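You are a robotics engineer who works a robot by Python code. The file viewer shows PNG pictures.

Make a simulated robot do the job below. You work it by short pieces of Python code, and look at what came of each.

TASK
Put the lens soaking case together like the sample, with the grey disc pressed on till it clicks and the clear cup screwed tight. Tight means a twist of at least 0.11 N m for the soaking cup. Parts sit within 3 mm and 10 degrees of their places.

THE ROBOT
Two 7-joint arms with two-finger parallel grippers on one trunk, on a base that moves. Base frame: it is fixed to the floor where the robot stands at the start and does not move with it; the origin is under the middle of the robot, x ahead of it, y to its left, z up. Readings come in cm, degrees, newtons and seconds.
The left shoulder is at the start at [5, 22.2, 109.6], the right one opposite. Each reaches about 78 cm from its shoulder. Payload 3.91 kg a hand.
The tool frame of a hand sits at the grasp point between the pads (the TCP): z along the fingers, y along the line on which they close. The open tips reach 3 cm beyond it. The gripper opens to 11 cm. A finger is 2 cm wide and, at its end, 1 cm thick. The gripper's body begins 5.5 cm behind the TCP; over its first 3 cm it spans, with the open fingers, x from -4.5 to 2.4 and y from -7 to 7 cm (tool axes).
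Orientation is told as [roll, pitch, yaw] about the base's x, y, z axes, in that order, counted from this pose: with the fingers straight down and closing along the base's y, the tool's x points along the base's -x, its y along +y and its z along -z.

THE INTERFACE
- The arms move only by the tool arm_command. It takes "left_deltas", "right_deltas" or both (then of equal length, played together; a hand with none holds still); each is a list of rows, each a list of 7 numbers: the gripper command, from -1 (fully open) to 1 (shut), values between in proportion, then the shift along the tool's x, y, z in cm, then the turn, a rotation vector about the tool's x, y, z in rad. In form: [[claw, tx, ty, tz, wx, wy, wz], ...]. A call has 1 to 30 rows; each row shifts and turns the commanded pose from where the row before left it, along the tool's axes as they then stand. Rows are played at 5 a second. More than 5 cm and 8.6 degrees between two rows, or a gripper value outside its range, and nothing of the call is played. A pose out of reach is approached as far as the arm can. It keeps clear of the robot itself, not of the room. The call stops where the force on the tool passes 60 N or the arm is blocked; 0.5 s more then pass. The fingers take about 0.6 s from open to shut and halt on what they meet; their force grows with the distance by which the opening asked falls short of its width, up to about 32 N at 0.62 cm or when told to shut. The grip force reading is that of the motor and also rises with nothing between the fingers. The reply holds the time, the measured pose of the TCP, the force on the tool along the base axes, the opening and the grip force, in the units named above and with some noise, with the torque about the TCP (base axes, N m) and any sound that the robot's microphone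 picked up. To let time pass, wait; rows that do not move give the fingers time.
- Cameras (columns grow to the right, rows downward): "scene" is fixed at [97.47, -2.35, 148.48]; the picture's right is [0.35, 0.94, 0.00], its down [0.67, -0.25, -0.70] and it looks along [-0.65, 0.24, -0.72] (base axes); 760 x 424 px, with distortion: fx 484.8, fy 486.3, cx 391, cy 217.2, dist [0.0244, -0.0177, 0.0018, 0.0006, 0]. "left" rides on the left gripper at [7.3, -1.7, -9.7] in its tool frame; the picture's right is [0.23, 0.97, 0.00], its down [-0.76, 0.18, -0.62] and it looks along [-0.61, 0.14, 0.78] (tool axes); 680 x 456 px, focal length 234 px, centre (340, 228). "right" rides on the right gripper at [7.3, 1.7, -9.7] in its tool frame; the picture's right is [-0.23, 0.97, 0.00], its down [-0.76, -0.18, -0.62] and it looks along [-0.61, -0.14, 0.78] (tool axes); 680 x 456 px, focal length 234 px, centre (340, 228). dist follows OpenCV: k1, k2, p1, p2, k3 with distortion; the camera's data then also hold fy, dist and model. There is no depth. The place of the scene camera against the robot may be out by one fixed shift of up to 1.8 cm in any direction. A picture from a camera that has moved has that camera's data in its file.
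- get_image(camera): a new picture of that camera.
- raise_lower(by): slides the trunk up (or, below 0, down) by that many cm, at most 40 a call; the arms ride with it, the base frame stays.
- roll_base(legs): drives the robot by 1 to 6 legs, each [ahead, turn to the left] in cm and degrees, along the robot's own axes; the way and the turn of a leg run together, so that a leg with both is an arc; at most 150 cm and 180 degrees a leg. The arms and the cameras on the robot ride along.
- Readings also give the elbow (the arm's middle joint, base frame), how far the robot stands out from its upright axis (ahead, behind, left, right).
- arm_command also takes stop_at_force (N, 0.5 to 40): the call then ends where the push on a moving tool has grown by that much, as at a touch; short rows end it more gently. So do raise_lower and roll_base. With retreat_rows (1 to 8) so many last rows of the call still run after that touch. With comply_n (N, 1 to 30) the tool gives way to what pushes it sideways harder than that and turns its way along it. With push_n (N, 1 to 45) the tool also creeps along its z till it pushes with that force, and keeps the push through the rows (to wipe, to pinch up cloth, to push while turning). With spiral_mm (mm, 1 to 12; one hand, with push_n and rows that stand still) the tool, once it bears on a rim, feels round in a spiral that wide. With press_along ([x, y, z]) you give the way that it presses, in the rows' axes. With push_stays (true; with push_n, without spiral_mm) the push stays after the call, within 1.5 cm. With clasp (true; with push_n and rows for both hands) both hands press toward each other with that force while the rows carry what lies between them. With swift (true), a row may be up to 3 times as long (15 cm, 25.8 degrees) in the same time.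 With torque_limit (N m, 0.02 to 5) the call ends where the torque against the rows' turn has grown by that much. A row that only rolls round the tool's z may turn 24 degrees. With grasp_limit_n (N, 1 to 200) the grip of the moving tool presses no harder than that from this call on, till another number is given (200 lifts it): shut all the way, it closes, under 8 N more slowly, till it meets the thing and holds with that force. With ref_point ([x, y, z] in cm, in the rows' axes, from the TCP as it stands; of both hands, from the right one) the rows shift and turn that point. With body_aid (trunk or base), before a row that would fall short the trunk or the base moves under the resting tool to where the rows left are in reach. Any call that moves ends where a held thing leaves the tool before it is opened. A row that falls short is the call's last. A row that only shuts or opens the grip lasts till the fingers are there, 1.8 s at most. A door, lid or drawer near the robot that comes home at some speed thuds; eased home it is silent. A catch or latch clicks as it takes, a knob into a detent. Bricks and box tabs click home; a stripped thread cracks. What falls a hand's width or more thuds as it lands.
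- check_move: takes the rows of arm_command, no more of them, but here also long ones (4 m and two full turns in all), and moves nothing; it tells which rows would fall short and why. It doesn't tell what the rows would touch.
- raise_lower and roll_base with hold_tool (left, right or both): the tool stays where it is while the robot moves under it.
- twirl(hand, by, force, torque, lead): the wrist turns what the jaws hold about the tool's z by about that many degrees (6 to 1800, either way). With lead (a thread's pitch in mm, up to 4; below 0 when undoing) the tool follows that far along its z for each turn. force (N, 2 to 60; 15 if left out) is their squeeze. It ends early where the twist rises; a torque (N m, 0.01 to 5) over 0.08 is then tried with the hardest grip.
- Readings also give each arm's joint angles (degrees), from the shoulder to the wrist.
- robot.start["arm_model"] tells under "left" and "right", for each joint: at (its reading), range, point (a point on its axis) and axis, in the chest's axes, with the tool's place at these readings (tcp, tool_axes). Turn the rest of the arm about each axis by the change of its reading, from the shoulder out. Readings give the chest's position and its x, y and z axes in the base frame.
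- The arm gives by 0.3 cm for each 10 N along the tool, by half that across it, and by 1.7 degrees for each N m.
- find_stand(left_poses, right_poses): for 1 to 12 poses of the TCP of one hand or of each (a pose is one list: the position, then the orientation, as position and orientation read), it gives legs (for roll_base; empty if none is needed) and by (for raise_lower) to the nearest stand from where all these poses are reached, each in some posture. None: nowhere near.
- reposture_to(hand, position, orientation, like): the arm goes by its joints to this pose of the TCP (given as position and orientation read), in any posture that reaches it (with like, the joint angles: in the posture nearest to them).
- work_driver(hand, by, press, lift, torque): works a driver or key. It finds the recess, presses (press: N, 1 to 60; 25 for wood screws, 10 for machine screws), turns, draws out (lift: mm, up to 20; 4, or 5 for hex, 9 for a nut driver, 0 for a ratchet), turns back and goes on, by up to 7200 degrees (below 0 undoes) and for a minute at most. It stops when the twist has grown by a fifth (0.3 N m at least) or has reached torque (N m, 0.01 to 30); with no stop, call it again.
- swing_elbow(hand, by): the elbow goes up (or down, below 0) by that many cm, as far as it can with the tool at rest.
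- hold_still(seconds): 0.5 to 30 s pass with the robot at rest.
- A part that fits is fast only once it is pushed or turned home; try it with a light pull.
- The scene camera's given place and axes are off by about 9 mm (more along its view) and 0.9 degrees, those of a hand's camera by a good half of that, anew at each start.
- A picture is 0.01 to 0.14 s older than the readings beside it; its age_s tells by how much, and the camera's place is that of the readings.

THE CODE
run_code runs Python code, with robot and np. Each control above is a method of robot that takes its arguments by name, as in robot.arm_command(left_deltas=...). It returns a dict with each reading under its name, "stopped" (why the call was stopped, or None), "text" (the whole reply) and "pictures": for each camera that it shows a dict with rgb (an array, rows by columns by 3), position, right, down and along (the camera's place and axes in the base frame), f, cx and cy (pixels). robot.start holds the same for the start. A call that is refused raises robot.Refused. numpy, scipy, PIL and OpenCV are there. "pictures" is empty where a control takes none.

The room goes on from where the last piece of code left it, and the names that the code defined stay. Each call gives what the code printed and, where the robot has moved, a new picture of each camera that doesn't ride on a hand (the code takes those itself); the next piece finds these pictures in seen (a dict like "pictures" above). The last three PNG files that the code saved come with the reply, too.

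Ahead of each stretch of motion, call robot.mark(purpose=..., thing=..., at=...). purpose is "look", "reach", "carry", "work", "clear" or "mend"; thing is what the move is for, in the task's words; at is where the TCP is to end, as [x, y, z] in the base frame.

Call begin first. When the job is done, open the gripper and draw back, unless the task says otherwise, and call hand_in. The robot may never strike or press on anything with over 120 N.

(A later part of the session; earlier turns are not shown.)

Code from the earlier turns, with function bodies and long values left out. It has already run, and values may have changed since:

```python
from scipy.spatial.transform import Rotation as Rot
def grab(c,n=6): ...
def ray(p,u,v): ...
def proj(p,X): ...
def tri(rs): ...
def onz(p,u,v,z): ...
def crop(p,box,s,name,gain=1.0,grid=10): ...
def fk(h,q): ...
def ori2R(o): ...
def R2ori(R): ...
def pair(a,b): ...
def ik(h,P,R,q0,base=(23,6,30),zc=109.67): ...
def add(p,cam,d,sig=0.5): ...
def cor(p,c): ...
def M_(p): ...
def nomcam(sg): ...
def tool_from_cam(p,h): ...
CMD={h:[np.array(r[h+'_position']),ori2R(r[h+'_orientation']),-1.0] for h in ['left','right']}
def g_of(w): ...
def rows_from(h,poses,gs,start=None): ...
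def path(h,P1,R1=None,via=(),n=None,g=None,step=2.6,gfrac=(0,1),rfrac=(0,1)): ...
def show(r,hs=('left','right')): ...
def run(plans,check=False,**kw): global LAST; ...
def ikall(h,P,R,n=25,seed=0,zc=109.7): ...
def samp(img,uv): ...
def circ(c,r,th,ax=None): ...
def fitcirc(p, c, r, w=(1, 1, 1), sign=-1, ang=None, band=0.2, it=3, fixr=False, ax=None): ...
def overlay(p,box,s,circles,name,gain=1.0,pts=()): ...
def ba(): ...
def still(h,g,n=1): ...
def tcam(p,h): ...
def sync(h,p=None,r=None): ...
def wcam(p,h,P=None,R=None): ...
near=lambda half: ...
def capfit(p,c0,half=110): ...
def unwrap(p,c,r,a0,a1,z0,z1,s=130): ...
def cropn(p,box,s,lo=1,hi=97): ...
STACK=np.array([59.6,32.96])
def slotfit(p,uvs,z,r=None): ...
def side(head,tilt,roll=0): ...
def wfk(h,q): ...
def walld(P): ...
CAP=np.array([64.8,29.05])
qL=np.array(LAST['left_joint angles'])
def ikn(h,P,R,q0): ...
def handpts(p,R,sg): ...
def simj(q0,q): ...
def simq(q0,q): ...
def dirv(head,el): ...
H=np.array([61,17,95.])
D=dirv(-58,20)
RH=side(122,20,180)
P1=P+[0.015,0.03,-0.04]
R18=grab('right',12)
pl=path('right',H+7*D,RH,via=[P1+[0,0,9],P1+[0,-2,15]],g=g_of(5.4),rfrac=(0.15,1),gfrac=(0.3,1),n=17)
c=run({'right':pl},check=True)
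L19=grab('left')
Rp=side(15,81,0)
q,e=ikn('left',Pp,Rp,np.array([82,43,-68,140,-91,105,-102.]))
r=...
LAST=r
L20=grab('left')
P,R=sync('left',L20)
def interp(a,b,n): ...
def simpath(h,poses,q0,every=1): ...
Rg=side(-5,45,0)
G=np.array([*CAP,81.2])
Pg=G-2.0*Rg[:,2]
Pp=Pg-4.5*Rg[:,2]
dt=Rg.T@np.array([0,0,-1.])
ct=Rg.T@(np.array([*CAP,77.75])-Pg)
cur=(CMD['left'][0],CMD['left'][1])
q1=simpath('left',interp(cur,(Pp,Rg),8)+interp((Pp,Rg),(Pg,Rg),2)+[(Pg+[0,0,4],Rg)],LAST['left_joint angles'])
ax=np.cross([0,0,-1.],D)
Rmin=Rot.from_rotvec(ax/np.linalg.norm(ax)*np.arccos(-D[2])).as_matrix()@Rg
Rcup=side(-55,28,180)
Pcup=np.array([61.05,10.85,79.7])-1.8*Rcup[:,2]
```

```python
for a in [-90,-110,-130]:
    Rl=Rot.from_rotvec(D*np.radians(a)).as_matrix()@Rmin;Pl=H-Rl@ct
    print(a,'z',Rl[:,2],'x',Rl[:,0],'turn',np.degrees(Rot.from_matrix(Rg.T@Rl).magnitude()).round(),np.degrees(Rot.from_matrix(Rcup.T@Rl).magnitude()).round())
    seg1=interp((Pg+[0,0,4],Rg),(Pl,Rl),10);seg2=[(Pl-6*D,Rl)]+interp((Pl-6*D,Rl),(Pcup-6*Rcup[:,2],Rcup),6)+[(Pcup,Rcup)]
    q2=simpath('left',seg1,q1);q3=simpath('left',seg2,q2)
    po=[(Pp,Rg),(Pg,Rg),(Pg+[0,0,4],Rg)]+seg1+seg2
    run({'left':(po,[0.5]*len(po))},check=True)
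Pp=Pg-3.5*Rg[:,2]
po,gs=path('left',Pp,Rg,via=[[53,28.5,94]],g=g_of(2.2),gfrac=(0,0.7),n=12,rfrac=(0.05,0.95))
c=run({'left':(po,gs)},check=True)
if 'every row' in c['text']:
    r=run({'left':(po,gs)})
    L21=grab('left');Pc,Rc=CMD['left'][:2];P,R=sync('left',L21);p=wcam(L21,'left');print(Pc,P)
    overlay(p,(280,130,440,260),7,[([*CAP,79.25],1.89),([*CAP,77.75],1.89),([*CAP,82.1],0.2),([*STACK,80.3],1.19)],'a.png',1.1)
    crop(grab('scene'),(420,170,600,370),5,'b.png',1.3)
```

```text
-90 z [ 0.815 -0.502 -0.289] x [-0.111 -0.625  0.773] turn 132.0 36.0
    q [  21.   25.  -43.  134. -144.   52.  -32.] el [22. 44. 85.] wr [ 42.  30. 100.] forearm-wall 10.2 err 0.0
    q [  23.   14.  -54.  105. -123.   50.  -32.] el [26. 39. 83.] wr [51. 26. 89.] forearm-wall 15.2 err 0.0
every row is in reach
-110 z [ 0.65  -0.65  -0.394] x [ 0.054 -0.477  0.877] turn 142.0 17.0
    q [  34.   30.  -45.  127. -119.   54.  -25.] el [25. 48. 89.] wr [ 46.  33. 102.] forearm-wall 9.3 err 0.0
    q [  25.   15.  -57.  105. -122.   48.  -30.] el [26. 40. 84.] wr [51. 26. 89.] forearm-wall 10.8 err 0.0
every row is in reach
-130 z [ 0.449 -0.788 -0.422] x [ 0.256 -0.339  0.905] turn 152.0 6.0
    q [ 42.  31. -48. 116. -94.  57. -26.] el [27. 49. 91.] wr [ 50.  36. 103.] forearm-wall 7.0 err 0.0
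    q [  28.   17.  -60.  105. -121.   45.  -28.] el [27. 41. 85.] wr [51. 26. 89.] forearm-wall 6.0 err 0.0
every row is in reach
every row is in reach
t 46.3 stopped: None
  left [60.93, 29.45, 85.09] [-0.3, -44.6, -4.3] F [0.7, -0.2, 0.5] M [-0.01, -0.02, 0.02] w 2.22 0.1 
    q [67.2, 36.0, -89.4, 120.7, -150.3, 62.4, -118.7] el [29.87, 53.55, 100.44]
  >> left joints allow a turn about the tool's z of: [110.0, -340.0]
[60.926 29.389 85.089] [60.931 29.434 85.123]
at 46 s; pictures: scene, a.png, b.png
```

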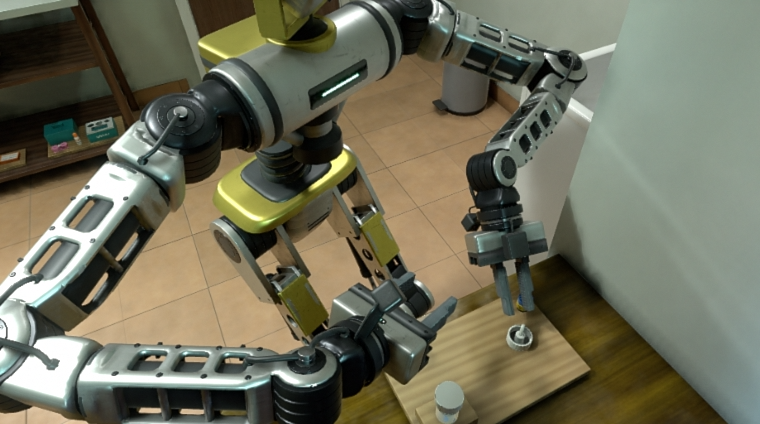

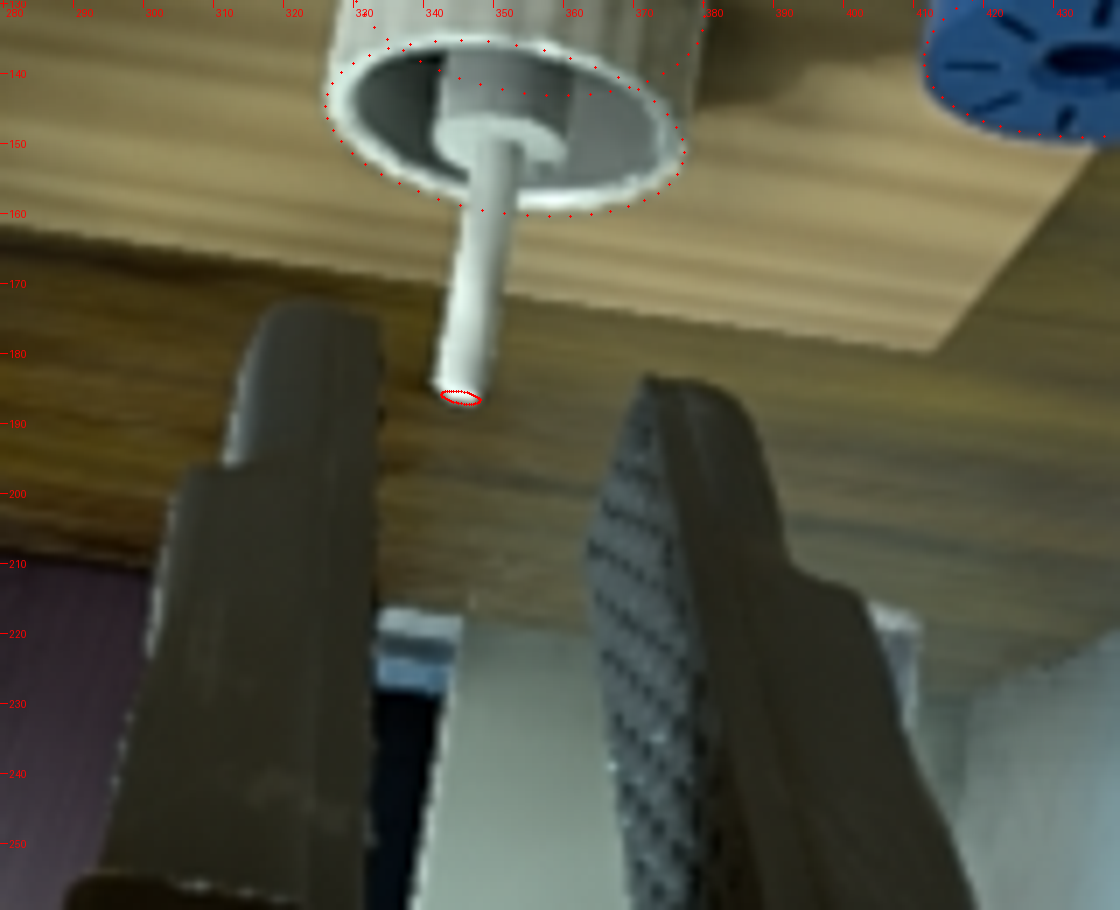

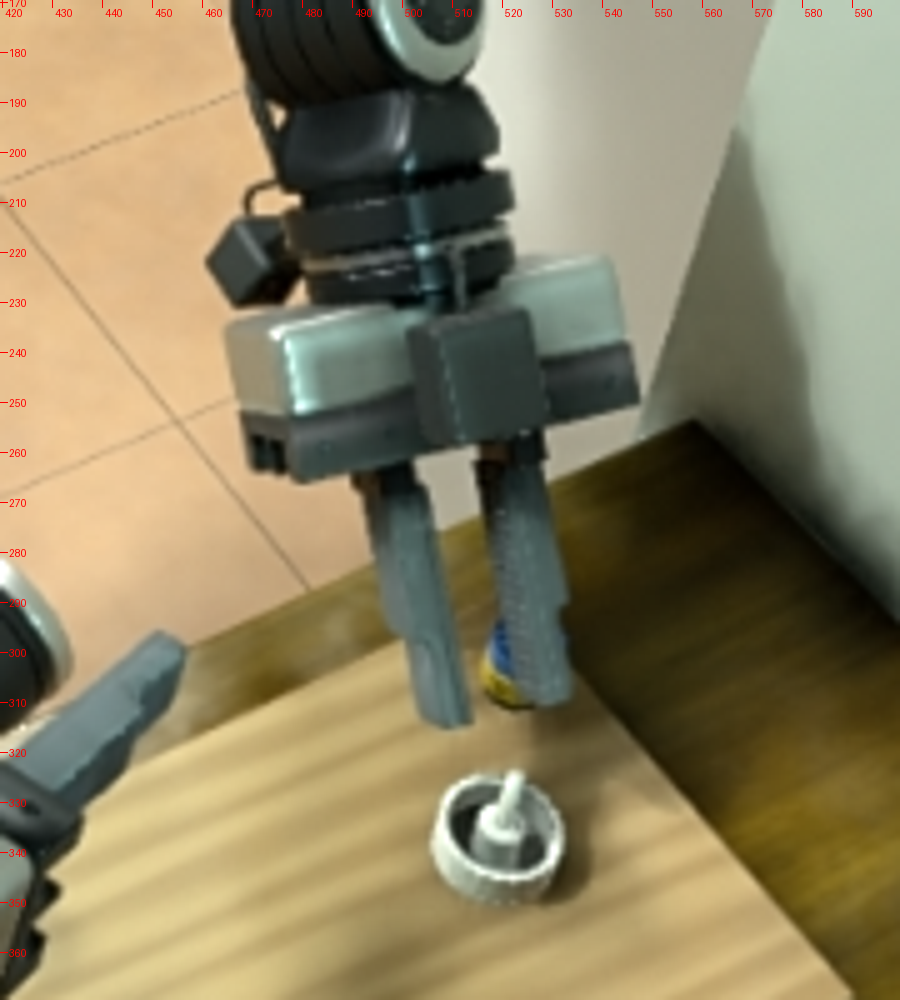

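```python
r=run({'left':path('left',G-2.0*R[:,2],R,n=3)},stop_at_force=5)
L22=grab('left');P,R=sync('left',L22);p=wcam(L22,'left')
f=fitcirc(p,[*CAP,79.25],1.89,band=0.25,fixr=True);print(f,R.T@(np.array([*f[0][:2],81.2])-P))
if not r['stopped'] and abs((R.T@(f[0]-P))[1])<0.3:
    r=run({'left':still('left',1.0)},grasp_limit_n=25)
L23=grab('left');P,R=sync('left',L23);p=wcam(L23,'left')
f=fitcirc(p,[*CAP,79.25],1.89,band=0.25,fixr=True);print(f,R.T@(np.array([*f[0][:2],81.2])-P))
c=f[0][:2]
overlay(p,(290,120,420,240),8,[([*c,79.25],1.89),([*c,77.75],1.89),([*c,82.1],0.2)],'a.png',1.1)
```

```text
t 48.2 stopped: None
  left [63.48, 29.25, 82.49] [-0.3, -44.5, -4.3] F [0.3, 0.2, 0.8] M [-0.01, 0.0, 0.0] w 2.22 0.1 
    q [65.4, 32.0, -90.5, 112.8, -152.0, 58.4, -119.6] el [31.07, 52.05, 99.11]
  >> left joints allow a turn about the tool's z of: [110.0, -340.0]
(array([64.53 , 29.025, 79.25 ]), 1.89, 0.04338193684125047) [ 0.166 -0.111  1.709]
t 49.1 stopped: None
  left [63.47, 29.22, 82.5] [-0.4, -44.7, -4.4] F [-0.1, 0.1, 0.5] M [0.0, 0.01, 0.0] w 0.38 25.2 
    q [65.4, 32.1, -90.5, 112.9, -152.2, 58.3, -119.6] el [31.23, 51.74, 99.04]
  >> left_mean force: [-0.02, 0.26, 0.24]
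  >> right_mean force: [-0.13, -0.03, 0.19]
  >> left joints allow a turn about the tool's z of: [110.0, -340.0]
(array([64.657, 29.052, 79.25 ]), 1.89, 0.048053166533996716) [ 0.104 -0.066  1.8  ]
at 49 s; pictures: scene, a.png
```

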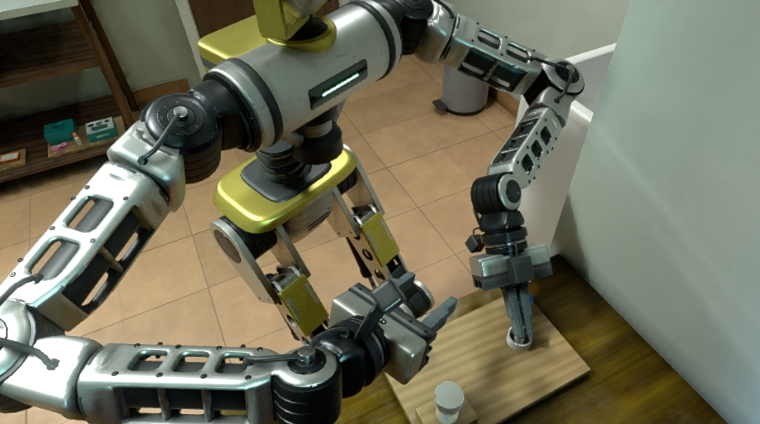

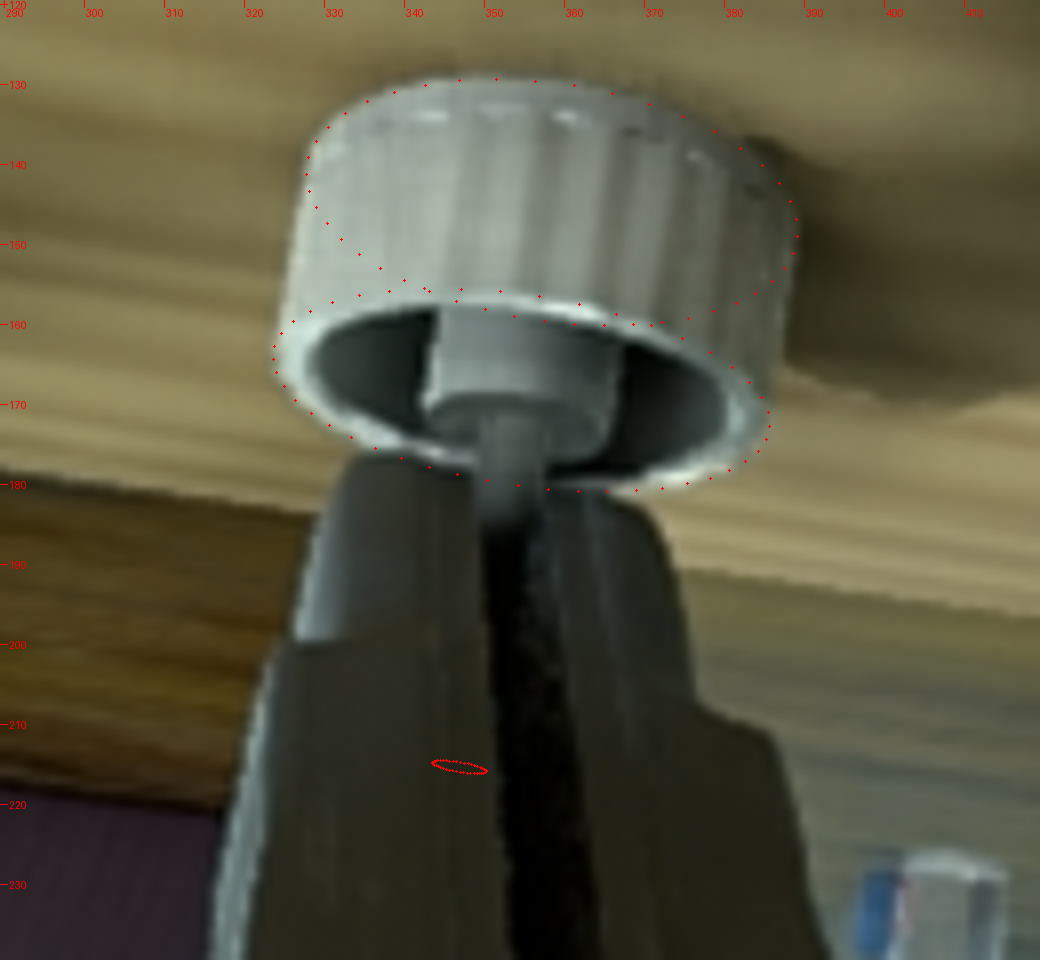

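```python
dt=R.T@np.array([0,0,-1.]);dt[1]=0;dt/=np.linalg.norm(dt);ct=R.T@(np.array([64.72,29.08,77.75])-P);ct[1]=0;print(dt,ct)
Pr,Rr=sync('right');D=-Rr[:,2];H=Pr+6*Rr[:,2]
d0=R@dt;ax=np.cross(d0,D);Rmin=Rot.from_rotvec(ax/np.linalg.norm(ax)*np.arccos(d0@D)).as_matrix()@R
Rl=Rot.from_rotvec(D*np.radians(-95)).as_matrix()@Rmin;Pl=H-Rl@ct
po,gs=path('left',Pl,Rl,via=[P+[0,0,9],Pl-3*D+[0,0,-1]],n=25,rfrac=(0.12,1))
print(np.array([p_+R_@ct for p_,R_ in po]).round(1)[::2],min(handpts(p_,R_,-1)[1:,2].min() for p_,R_ in po))
simpath('left',po,LAST['left_joint angles'])
c=run({'left':(po,gs)},check=True)
if 'every row' in c['text']:
    robot.mark(purpose='carry',thing='white cap with stem',at=[float(x) for x in Pl])
    r=run({'left':(po,gs)})
    L24=grab('left');R24=grab('right',10);Pl_,Rl_=sync('left',L24);Pr,Rr=sync('right',R24)
    cc=Rr.T@(Pl_+Rl_@ct-Pr);dd=Rr.T@Rl_@dt;print('cap in right tool',cc,dd)
    pt=tcam(R24,'right')
    overlay(pt,(270,110,420,250),7,[(cc,1.89),(cc-1.5*dd,1.89)],'a.png',1.1)
    crop(L24,(0,0,680,330),2,'b.png',1.2,50)
```

```text
[0.703 0.    0.711] [2.488 0.    4.295]
[[64.7 29.1 78.1]
 [64.7 29.1 79. ]
 [64.5 28.7 80.2]
 [64.  27.6 81.7]
 [63.4 26.2 83.4]
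 [62.8 24.5 85.3]
 [62.1 22.8 87.3]
 [61.6 21.1 89.1]
 [61.2 19.7 90.8]
 [60.9 18.4 92.3]
 [60.9 17.5 93.6]
 [61.2 16.8 94.6]
 [61.6 16.4 95.3]] 83.67103754475255
    q [  31.   29.  -49.  131. -139.   50.  -23.] el [24. 47. 87.] wr [ 44.  31. 101.] forearm-wall 9.2 err 0.0
every row is in reach
t 54.5 stopped: None
  left [58.56, 20.05, 94.74] [-56.7, 53.9, 82.7] F [0.3, -0.8, 0.1] M [0.0, 0.03, 0.0] w 0.38 25.4 
    q [31.9, 28.9, -50.4, 130.6, -139.5, 49.4, -22.2] el [24.26, 46.76, 87.8]
  >> left joints allow a turn about the tool's z of: [200.0, -120.0]
cap in right tool [-0.    -0.012  5.907] [-0.002 -0.003 -1.   ]
at 55 s; pictures: scene, a.png, b.png
```

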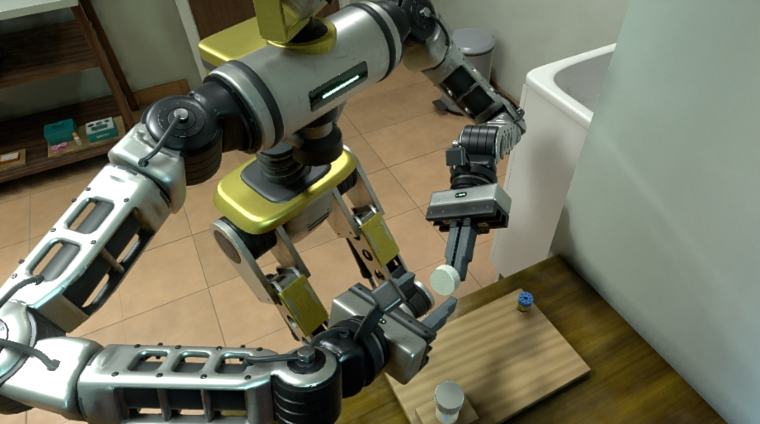

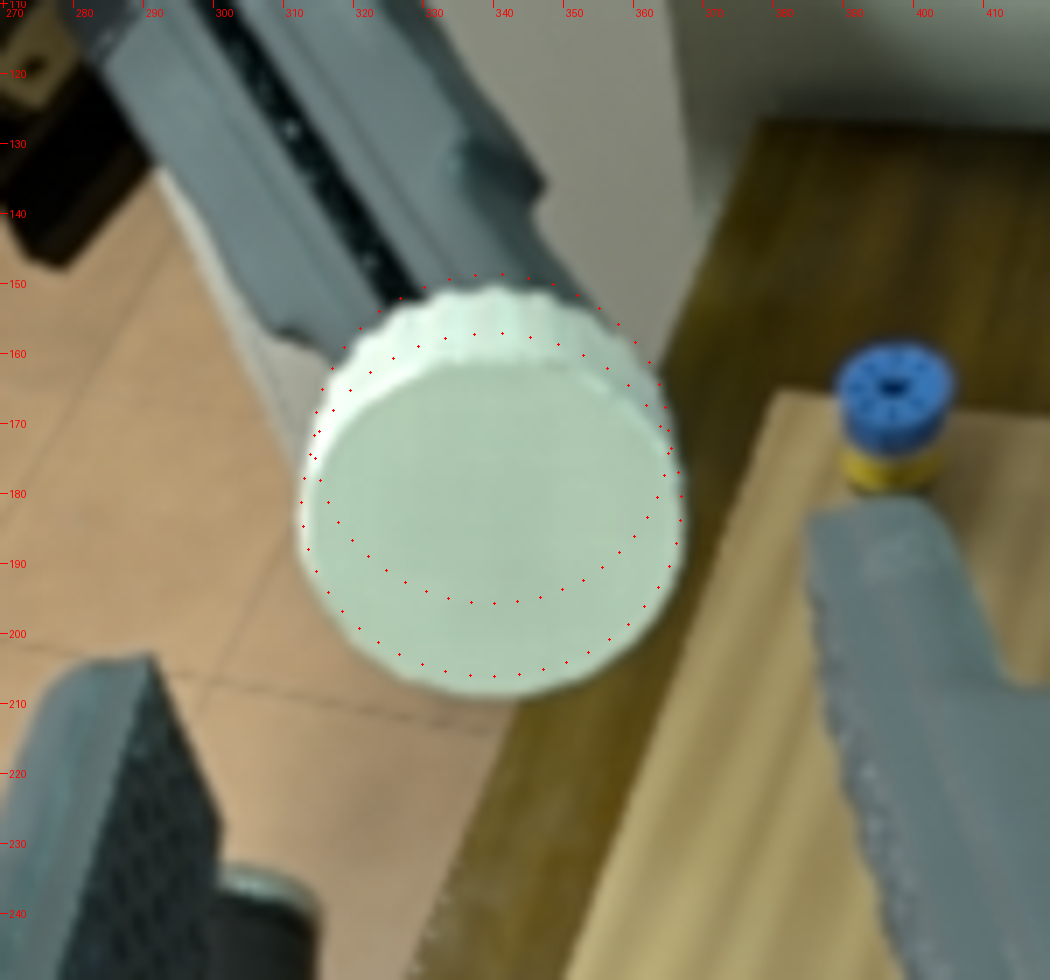

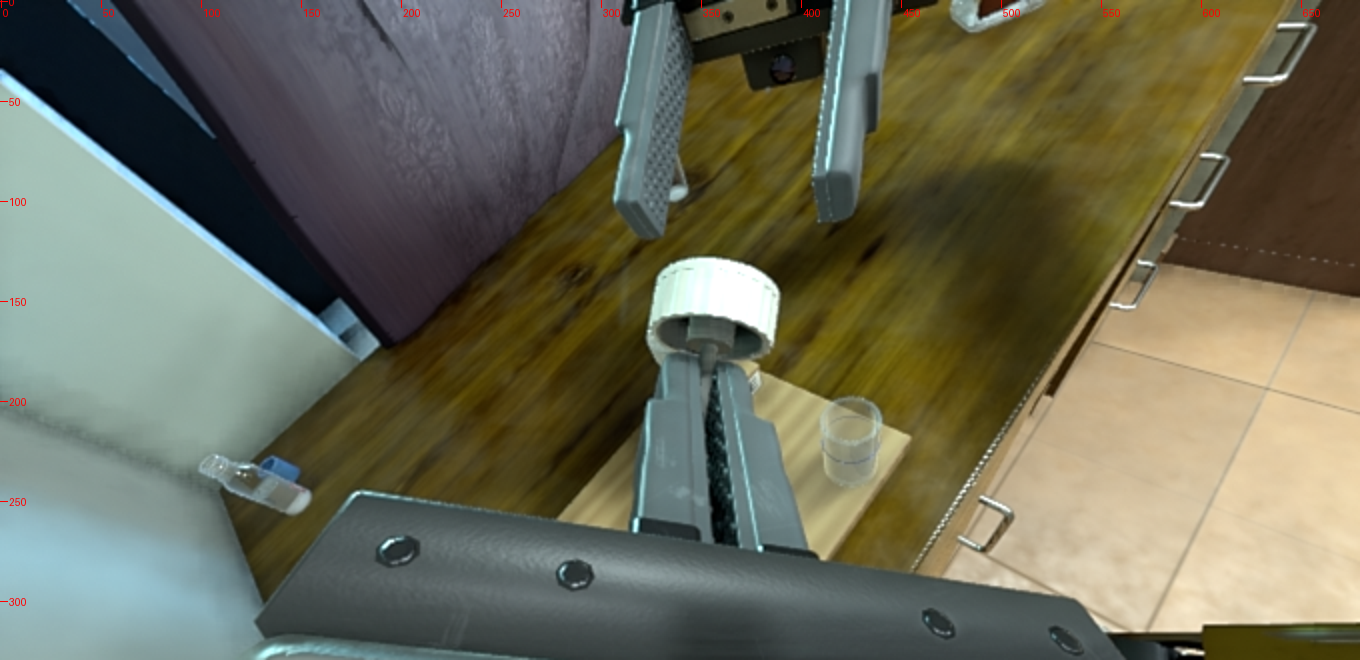

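```python
def fitface(pt,c0):
    # far half of the closed end's outline and near half of the rim's outline
    a=fitcirc(pt,c0,1.85,band=0.3,ang=range(100,290,4))
    return a
a=fitface(pt,cc+[-0.2,0,0]);print(a)
robot.mark(purpose='reach',thing='white cap',at=[float(x) for x in Pr+4.2*Rr[:,2]])
r=run({'right':path('right',Pr+Rr@[-0.17,-0.06,4.2],Rr,n=4)},stop_at_force=4)
L25=grab('left');R25=grab('right',10);Pl_,Rl_=sync('left',L25);Pr,Rr=sync('right',R25)
cc=Rr.T@(Pl_+Rl_@ct-Pr);dd=Rr.T@Rl_@dt;print('cap in right tool',cc,dd)
pt=tcam(R25,'right');a=fitface(pt,[0,0,cc[2]]);print(a)
b=fitcirc(pt,[0,0,cc[2]+1.5],1.89,band=0.3,ang=range(-50,75,3),fixr=True);print(b)
overlay(pt,(280,150,400,270),7,[a[:2],b[:2]],'a.png',1.1)
p=wcam(L25,'left');w2=r['right_gripper_width']/2+0.1
overlay(p,(290,90,430,200),7,[],'b.png',1.0,pts=[Pr+Rr@[x,y,3] for x in (-.95,.95) for y in (-w2,w2)])
```

```text
(array([-0.201, -0.049,  5.907]), np.float64(1.9398093502061624), 0.009034702364945524)
t 56.7 stopped: None
  right [62.32, 14.83, 95.76] [0.3, 70.1, -57.7] F [-0.6, -0.1, 0.5] M [0.03, -0.03, 0.04] w 5.3 0.0 
    q [63.4, 66.1, -72.9, 113.8, -37.4, 48.4, -75.0] el [62.86, -27.63, 104.13]
  >> right joints allow a turn about the tool's z of: [290.0, -110.0]
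cap in right tool [0.201 0.156 1.643] [-0.003 -0.004 -1.   ]
(array([-0.191,  0.099,  1.643]), np.float64(1.8484015686849389), 0.011847753358642299)
(array([-0.018,  0.111,  3.143]), 1.89, 0.019533491969751626)
at 57 s; pictures: scene, a.png, b.png
```

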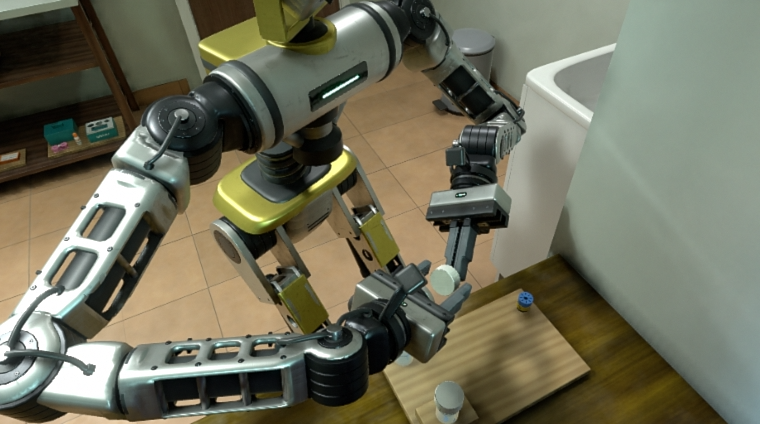

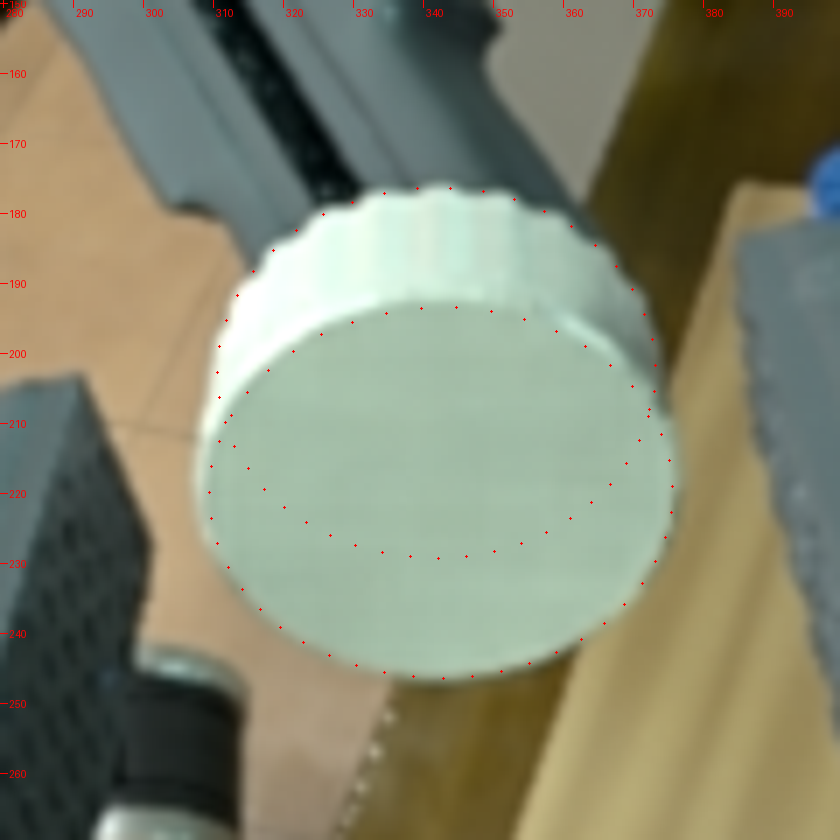

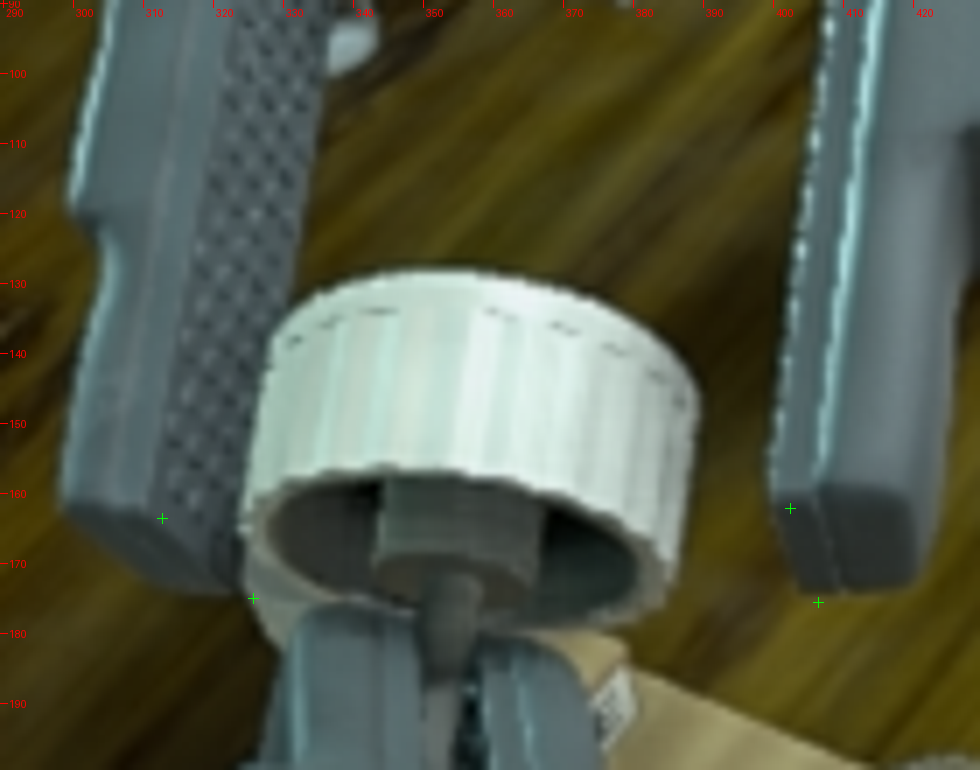

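```python
P1=Pr+Rr@[-0.09,0.09,0.0]
r=run({'right':([(P1,Rr),(P1,Rr)],[g_of(5.3),1.0])},grasp_limit_n=200)
if r['right_finger_force']<25: r=run({'right':still('right',1.0)})
print(r['left_wrist_force'])
assert 3.4<r['right_gripper_width']<4.0
robot.mark(purpose='clear',thing='white cap',at=[float(x) for x in Pl_-6*Rl_[:,2]])
r=run({'left':still('left',g_of(3.0))})
L26=grab('left',10);R26=grab('right',10);Pl_,Rl_=sync('left',L26);Pr,Rr=sync('right',R26)
pt=tcam(R26,'right');a=fitface(pt,[0,0,1.65]);print(a)
b=fitcirc(pt,[0,0,3.25],1.89,band=0.3,ang=range(-45,60,3),fixr=True);print(b)
overlay(pt,(280,150,400,270),7,[a[:2],b[:2]],'a.png',1.1)
p=wcam(L26,'left');w2=r['right_gripper_width']/2+0.1
overlay(p,(290,100,430,230),7,[(Pr+Rr@[0,0,z],rr,Rr) for z,rr in [(1.65,1.89),(3.25,1.89),(3.45,.72),(6.1,.2)]],'b.png',1.0,pts=[Pr+Rr@[x,y,3] for x in (-.95,.95) for y in (-w2,w2)])
```

```text
t 57.8 stopped: None
  right [62.53, 14.81, 95.75] [0.3, 70.1, -57.7] F [-0.5, 0.5, 1.6] M [-0.04, -0.03, 0.05] w 3.63 32.0 
    q [63.3, 66.0, -72.8, 113.5, -37.3, 48.6, -75.2] el [62.79, -27.44, 104.27]
  >> right joints allow a turn about the tool's z of: [290.0, -110.0]
[-0.3, -0.9, -0.9]
t 58.4 stopped: None
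  left [58.57, 20.05, 94.73] [-56.8, 53.8, 82.5] F [-0.3, 0.5, -0.4] M [-0.01, 0.01, 0.0] w 2.99 0.0 
    q [32.0, 28.9, -50.5, 130.5, -139.3, 49.4, -22.4] el [24.35, 46.75, 87.38]
  >> left_mean force: [-0.09, -0.08, -0.45]
  >> right_mean force: [0.12, -0.34, 0.57]
  >> left joints allow a turn about the tool's z of: [200.0, -120.0]
(array([-0.126, -0.046,  1.65 ]), np.float64(1.8752324257087545), 0.015445405794734413)
(array([-0.033, -0.01 ,  3.25 ]), 1.89, 0.017440336613721907)
at 58 s; pictures: scene, a.png, b.png
```

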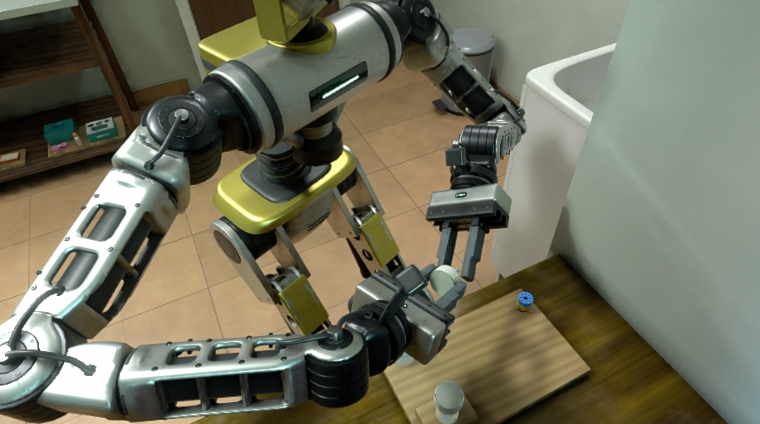

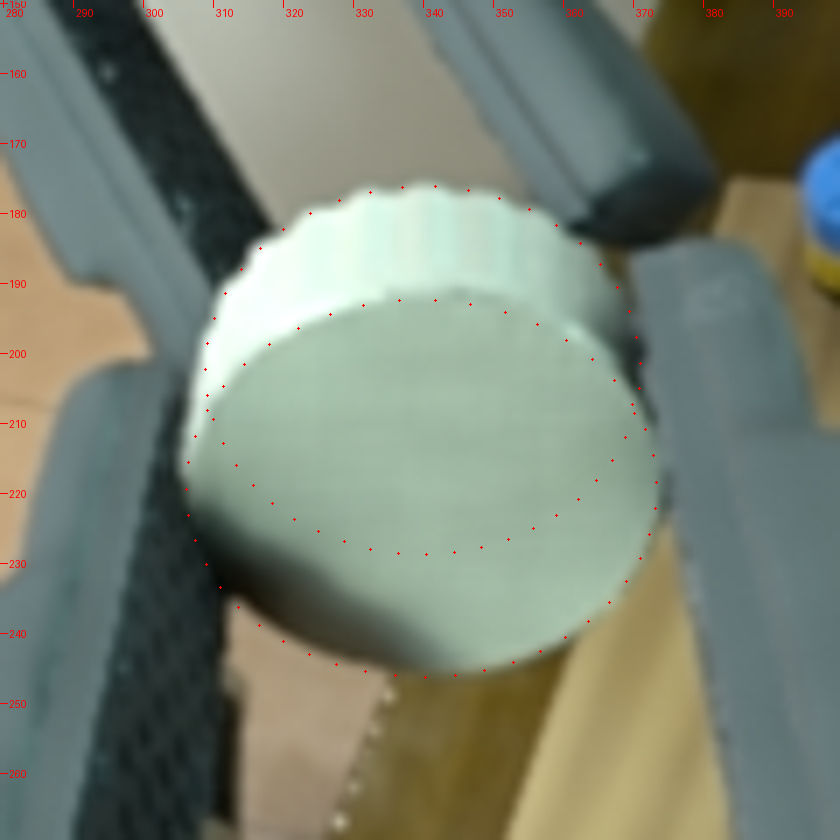

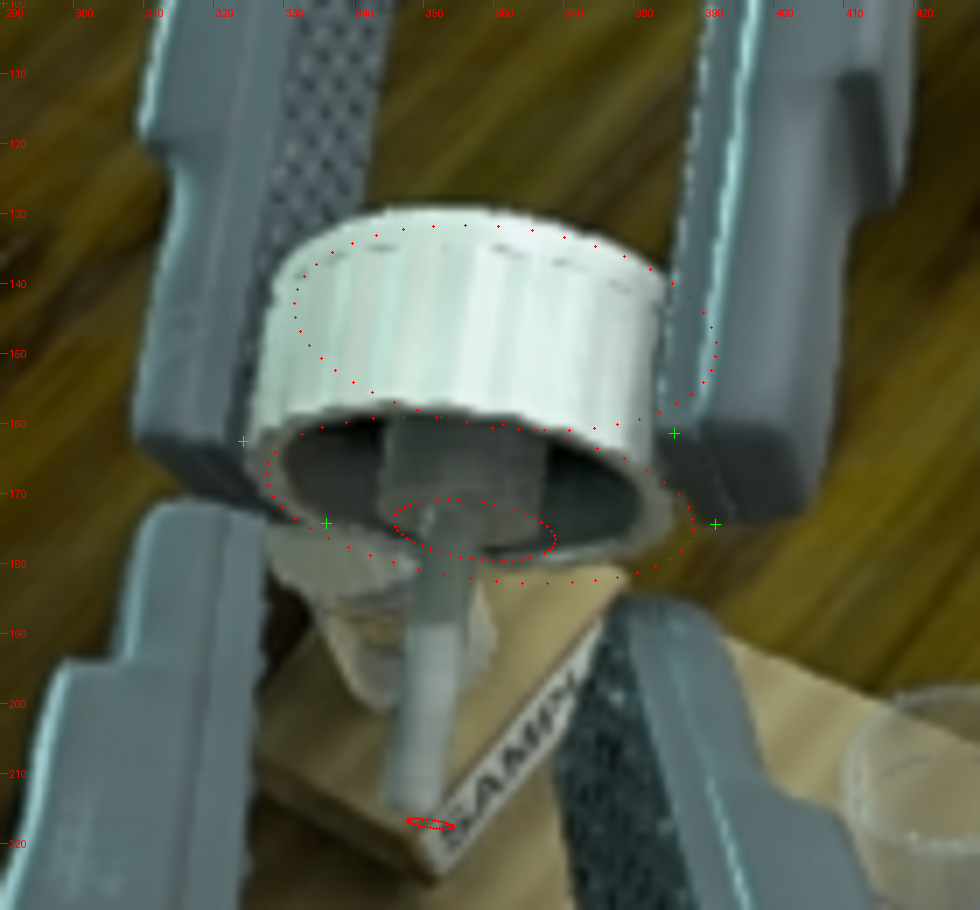

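```python
for Pw,hd in [([54,17,83],-15),([53,18,83],-12),([53.5,17,83],-8)]:
    Rw=side(hd,18,180);q=wcam(L26,'left',np.array(Pw,float),Rw)
    print(Pw,hd,proj(q,[[*STACK,80.3],[*STACK,77.8],[*STACK,83],[61.05,10.85,80]]).round().tolist())
    po,gs=path('left',Pw,Rw,via=[Pl_-7*Rl_[:,2]+[0,0,-1]],g=g_of(4.8),n=10,rfrac=(0.2,1),gfrac=(0.2,1))
    simpath('left',po,LAST['left_joint angles'])
    Rcup=side(-25,18,180);Pcup=np.array([61.05,10.85,79.45])-1.9*Rcup[:,2]
    run({'left':(po+[(Pcup-4*Rcup[:,2],Rcup),(Pcup,Rcup)],gs+[0,0])},check=True)
TIP=np.array([-0.06,-0.02,6.1])
RS=ori2R([0,0,-58]);PS=np.array([*STACK,80.3+1.0])-RS@TIP
pr=path('right',PS,RS,via=[[60.5,28,96]],n=16,rfrac=(0,0.95))
c=run({'right':pr},check=True)
print(np.array([p_+R_@TIP for p_,R_ in pr[0]]).round(1))
```

```text
[54, 17, 83] -15 [[50.0, 175.0], [81.0, 202.0], [4.0, 134.0], [392.0, 169.0]]
    q [ -29.   -7.  -31.  129. -164.   41.  -37.] el [ 9. 18. 83.] wr [37. 22. 89.] forearm-wall 16.0 err 0.0
left hand would fall short: row 8, 9, 10, 11, 12 (row 8: the arm would meet the robot's body; short by 1.9 cm and 6.0 degrees; another posture of the arm reaches the last pose; with body_aid the robot looks for a place from which the rows are in reach)
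[53, 18, 83] -12 [[91.0, 154.0], [115.0, 182.0], [57.0, 114.0], [404.0, 165.0]]
    q [ -33.   -9.  -30.  130. -164.   40.  -40.] el [ 7. 16. 84.] wr [35. 22. 89.] forearm-wall 16.0 err 0.0
left hand would fall short: row 7, 8, 9, 10, 11, 12 (row 7: the arm would meet the robot's body; short by 0.6 cm and 2.0 degrees; another posture of the arm reaches the last pose; with body_aid the robot looks for a place from which the rows are in reach)
[53.5, 17, 83] -8 [[85.0, 147.0], [109.0, 175.0], [50.0, 106.0], [402.0, 172.0]]
    q [ -40.  -20.  -29.  129. -164.   37.  -52.] el [ 8. 10. 87.] wr [36. 20. 89.] forearm-wall 16.0 err 0.0
left hand would fall short: row 7, 8, 9, 10, 11, 12 (row 7: the arm would meet the robot's body; short by 1.9 cm and 7.0 degrees; another posture of the arm reaches the last pose; with body_aid the robot looks for a place from which the rows are in reach)
every row is in reach
[[59.4 20.2 93.3]
 [59.4 21.  93. ]
 [59.3 22.  92.6]
 [59.2 23.1 92.1]
 [59.2 24.3 91.5]
 [59.1 25.5 90.7]
 [59.1 26.7 89.9]
 [59.2 27.9 89. ]
 [59.2 29.  88. ]
 [59.3 30.  86.9]
 [59.3 30.8 85.8]
 [59.4 31.4 84.6]
 [59.5 31.9 83.6]
 [59.6 32.3 82.6]
 [59.7 32.6 81.9]
 [59.6 33.  81.3]]
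at 58 s; pictures: scene
```

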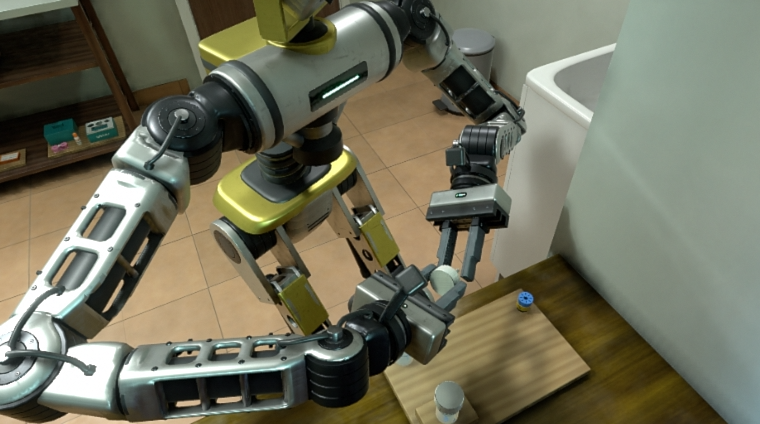

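```python
for Pw,hd,tl,hc,tc in [([50,23,85],-35,20,-45,20),([51,23,86],-30,22,-50,20),([50,24,86],-38,20,-55,20)]:
    Rw=side(hd,tl,180);q=wcam(L26,'left',np.array(Pw,float),Rw)
    print(Pw,hd,q['position'],proj(q,[[*STACK,80.3],[*STACK,77.8],[*STACK,83],[61.05,10.85,80]]).round().tolist())
    po,gs=path('left',Pw,Rw,via=[Pl_-7*Rl_[:,2]+[0,0,-1]],g=g_of(4.8),n=10,rfrac=(0.2,1),gfrac=(0.2,1))
    q=simpath('left',po,LAST['left_joint angles'])
    Rcup=side(hc,tc,180);Pcup=np.array([61.05,10.85,79.45])-1.9*Rcup[:,2]
    seg=interp(po[-1],(Pcup-4*Rcup[:,2],Rcup),4)+[(Pcup,Rcup)]
    simpath('left',seg,q)
    run({'left':(po+seg,gs+[0]*5)},check=True)
```

```text
[50, 23, 85] -35 [45.593 28.916 95.341] [[139.0, 194.0], [156.0, 215.0], [115.0, 165.0], [379.0, 129.0]]
    q [   3.   44.  -43.  135. -137.   32.  -11.] el [10. 46. 87.] wr [35. 33. 91.] forearm-wall 16.0 err 0.0
    q [  19.   18.  -59.  107. -133.   33.  -22.] el [23. 40. 83.] wr [47. 25. 87.] forearm-wall 18.8 err 0.0
every row is in reach
[51, 23, 86] -30 [46.411 28.327 96.58 ] [[161.0, 199.0], [174.0, 216.0], [141.0, 174.0], [394.0, 142.0]]
    q [   1.   37.  -40.  137. -147.   41.   -3.] el [11. 44. 85.] wr [36. 32. 93.] forearm-wall 15.9 err 0.0
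    q [  23.   19.  -61.  105. -122.   33.  -30.] el [24. 41. 84.] wr [48. 26. 87.] forearm-wall 17.0 err 0.0
every row is in reach
[50, 24, 86] -38 [45.909 30.139 96.341] [[156.0, 206.0], [170.0, 224.0], [137.0, 181.0], [375.0, 132.0]]
    q [   7.   48.  -44.  135. -127.   31.  -14.] el [11. 48. 89.] wr [36. 35. 92.] forearm-wall 15.9 err 0.0
    q [  27.   20.  -62.  102. -110.   35.  -40.] el [25. 42. 85.] wr [50. 27. 87.] forearm-wall 15.2 err 0.0
every row is in reach
at 58 s; pictures: scene
```

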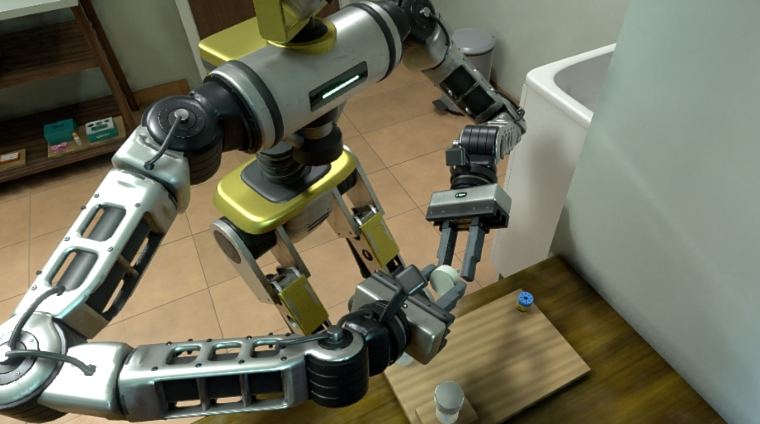

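```python
Pw=np.array([50.3,21.5,83]);Rw=side(-37,18,180)
pl=path('left',Pw,Rw,via=[Pl_-7*Rl_[:,2]+[0,0,-1]],g=g_of(4.8),n=11,rfrac=(0.2,1),gfrac=(0.2,1))
c=run({'left':pl},check=True);assert 'every row' in c['text']
robot.mark(purpose='clear',thing='white cap',at=[float(x) for x in Pw])
r=run({'left':pl});assert not r['stopped']
pr=path('right',PS,RS,via=[[60.5,28,96]],n=16,rfrac=(0,0.95));pr=(pr[0]+pr[0][-1:],pr[1]+pr[1][-1:])
c=run({'right':pr},check=True);assert 'every row' in c['text']
robot.mark(purpose='carry',thing='white cap with stem',at=[float(PS[0]),float(PS[1]),83.9])
r=run({'right':pr})
L27=grab('left',10);R27=grab('right',10);Pl_,Rl_=sync('left',L27);Pr,Rr=sync('right',R27)
p=wcam(R27,'right');toward=112
fb=fitcirc(p,[*STACK,80.3],1.19,w=(-1,0,1.5),ang=near(80),band=0.3);print(fb,Pr+Rr@TIP)
overlay(p,(290,130,390,230),9,[fb[:2]],'a.png',1.2,pts=[Pr+Rr@TIP])
q=wcam(L27,'left');u,v=proj(q,[*STACK,81.5])[0].astype(int)
overlay(q,(max(u-60,0),v-60,u+60,v+60),8,[([*STACK,80.3],1.19)],'b.png',1.2,pts=[Pr+Rr@TIP])
crop(grab('scene'),(500,270,555,325),14,'c.png',1.3)
```

```text
every row is in reach
t 61.1 stopped: None
  left [50.11, 21.49, 82.93] [0.6, 71.9, 143.8] F [-0.4, 0.3, -1.4] M [0.0, 0.02, 0.0] w 4.79 0.2 
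    q [2.2, 41.7, -46.6, 130.5, -134.3, 26.9, -16.8] el [10.16, 45.53, 86.52]
  >> left joints allow a turn about the tool's z of: [190.0, -170.0]
every row is in reach
t 64.6 stopped: None
  right [59.54, 32.89, 87.36] [0.2, 0.2, -58.1] F [-0.1, -0.7, 0.5] M [-0.01, -0.01, -0.01] w 3.63 32.1 
    q [96.1, 1.1, -104.4, 76.9, -80.7, 77.4, -18.6] el [64.01, 4.99, 112.2]
  >> right joints allow a turn about the tool's z of: [210.0, -150.0]
(array([59.415, 33.289, 80.3  ]), np.float64(1.0026055411406545), 0.02127273061184909) [59.588 32.864 81.295]
at 65 s; pictures: scene, a.png, b.png, c.png
```

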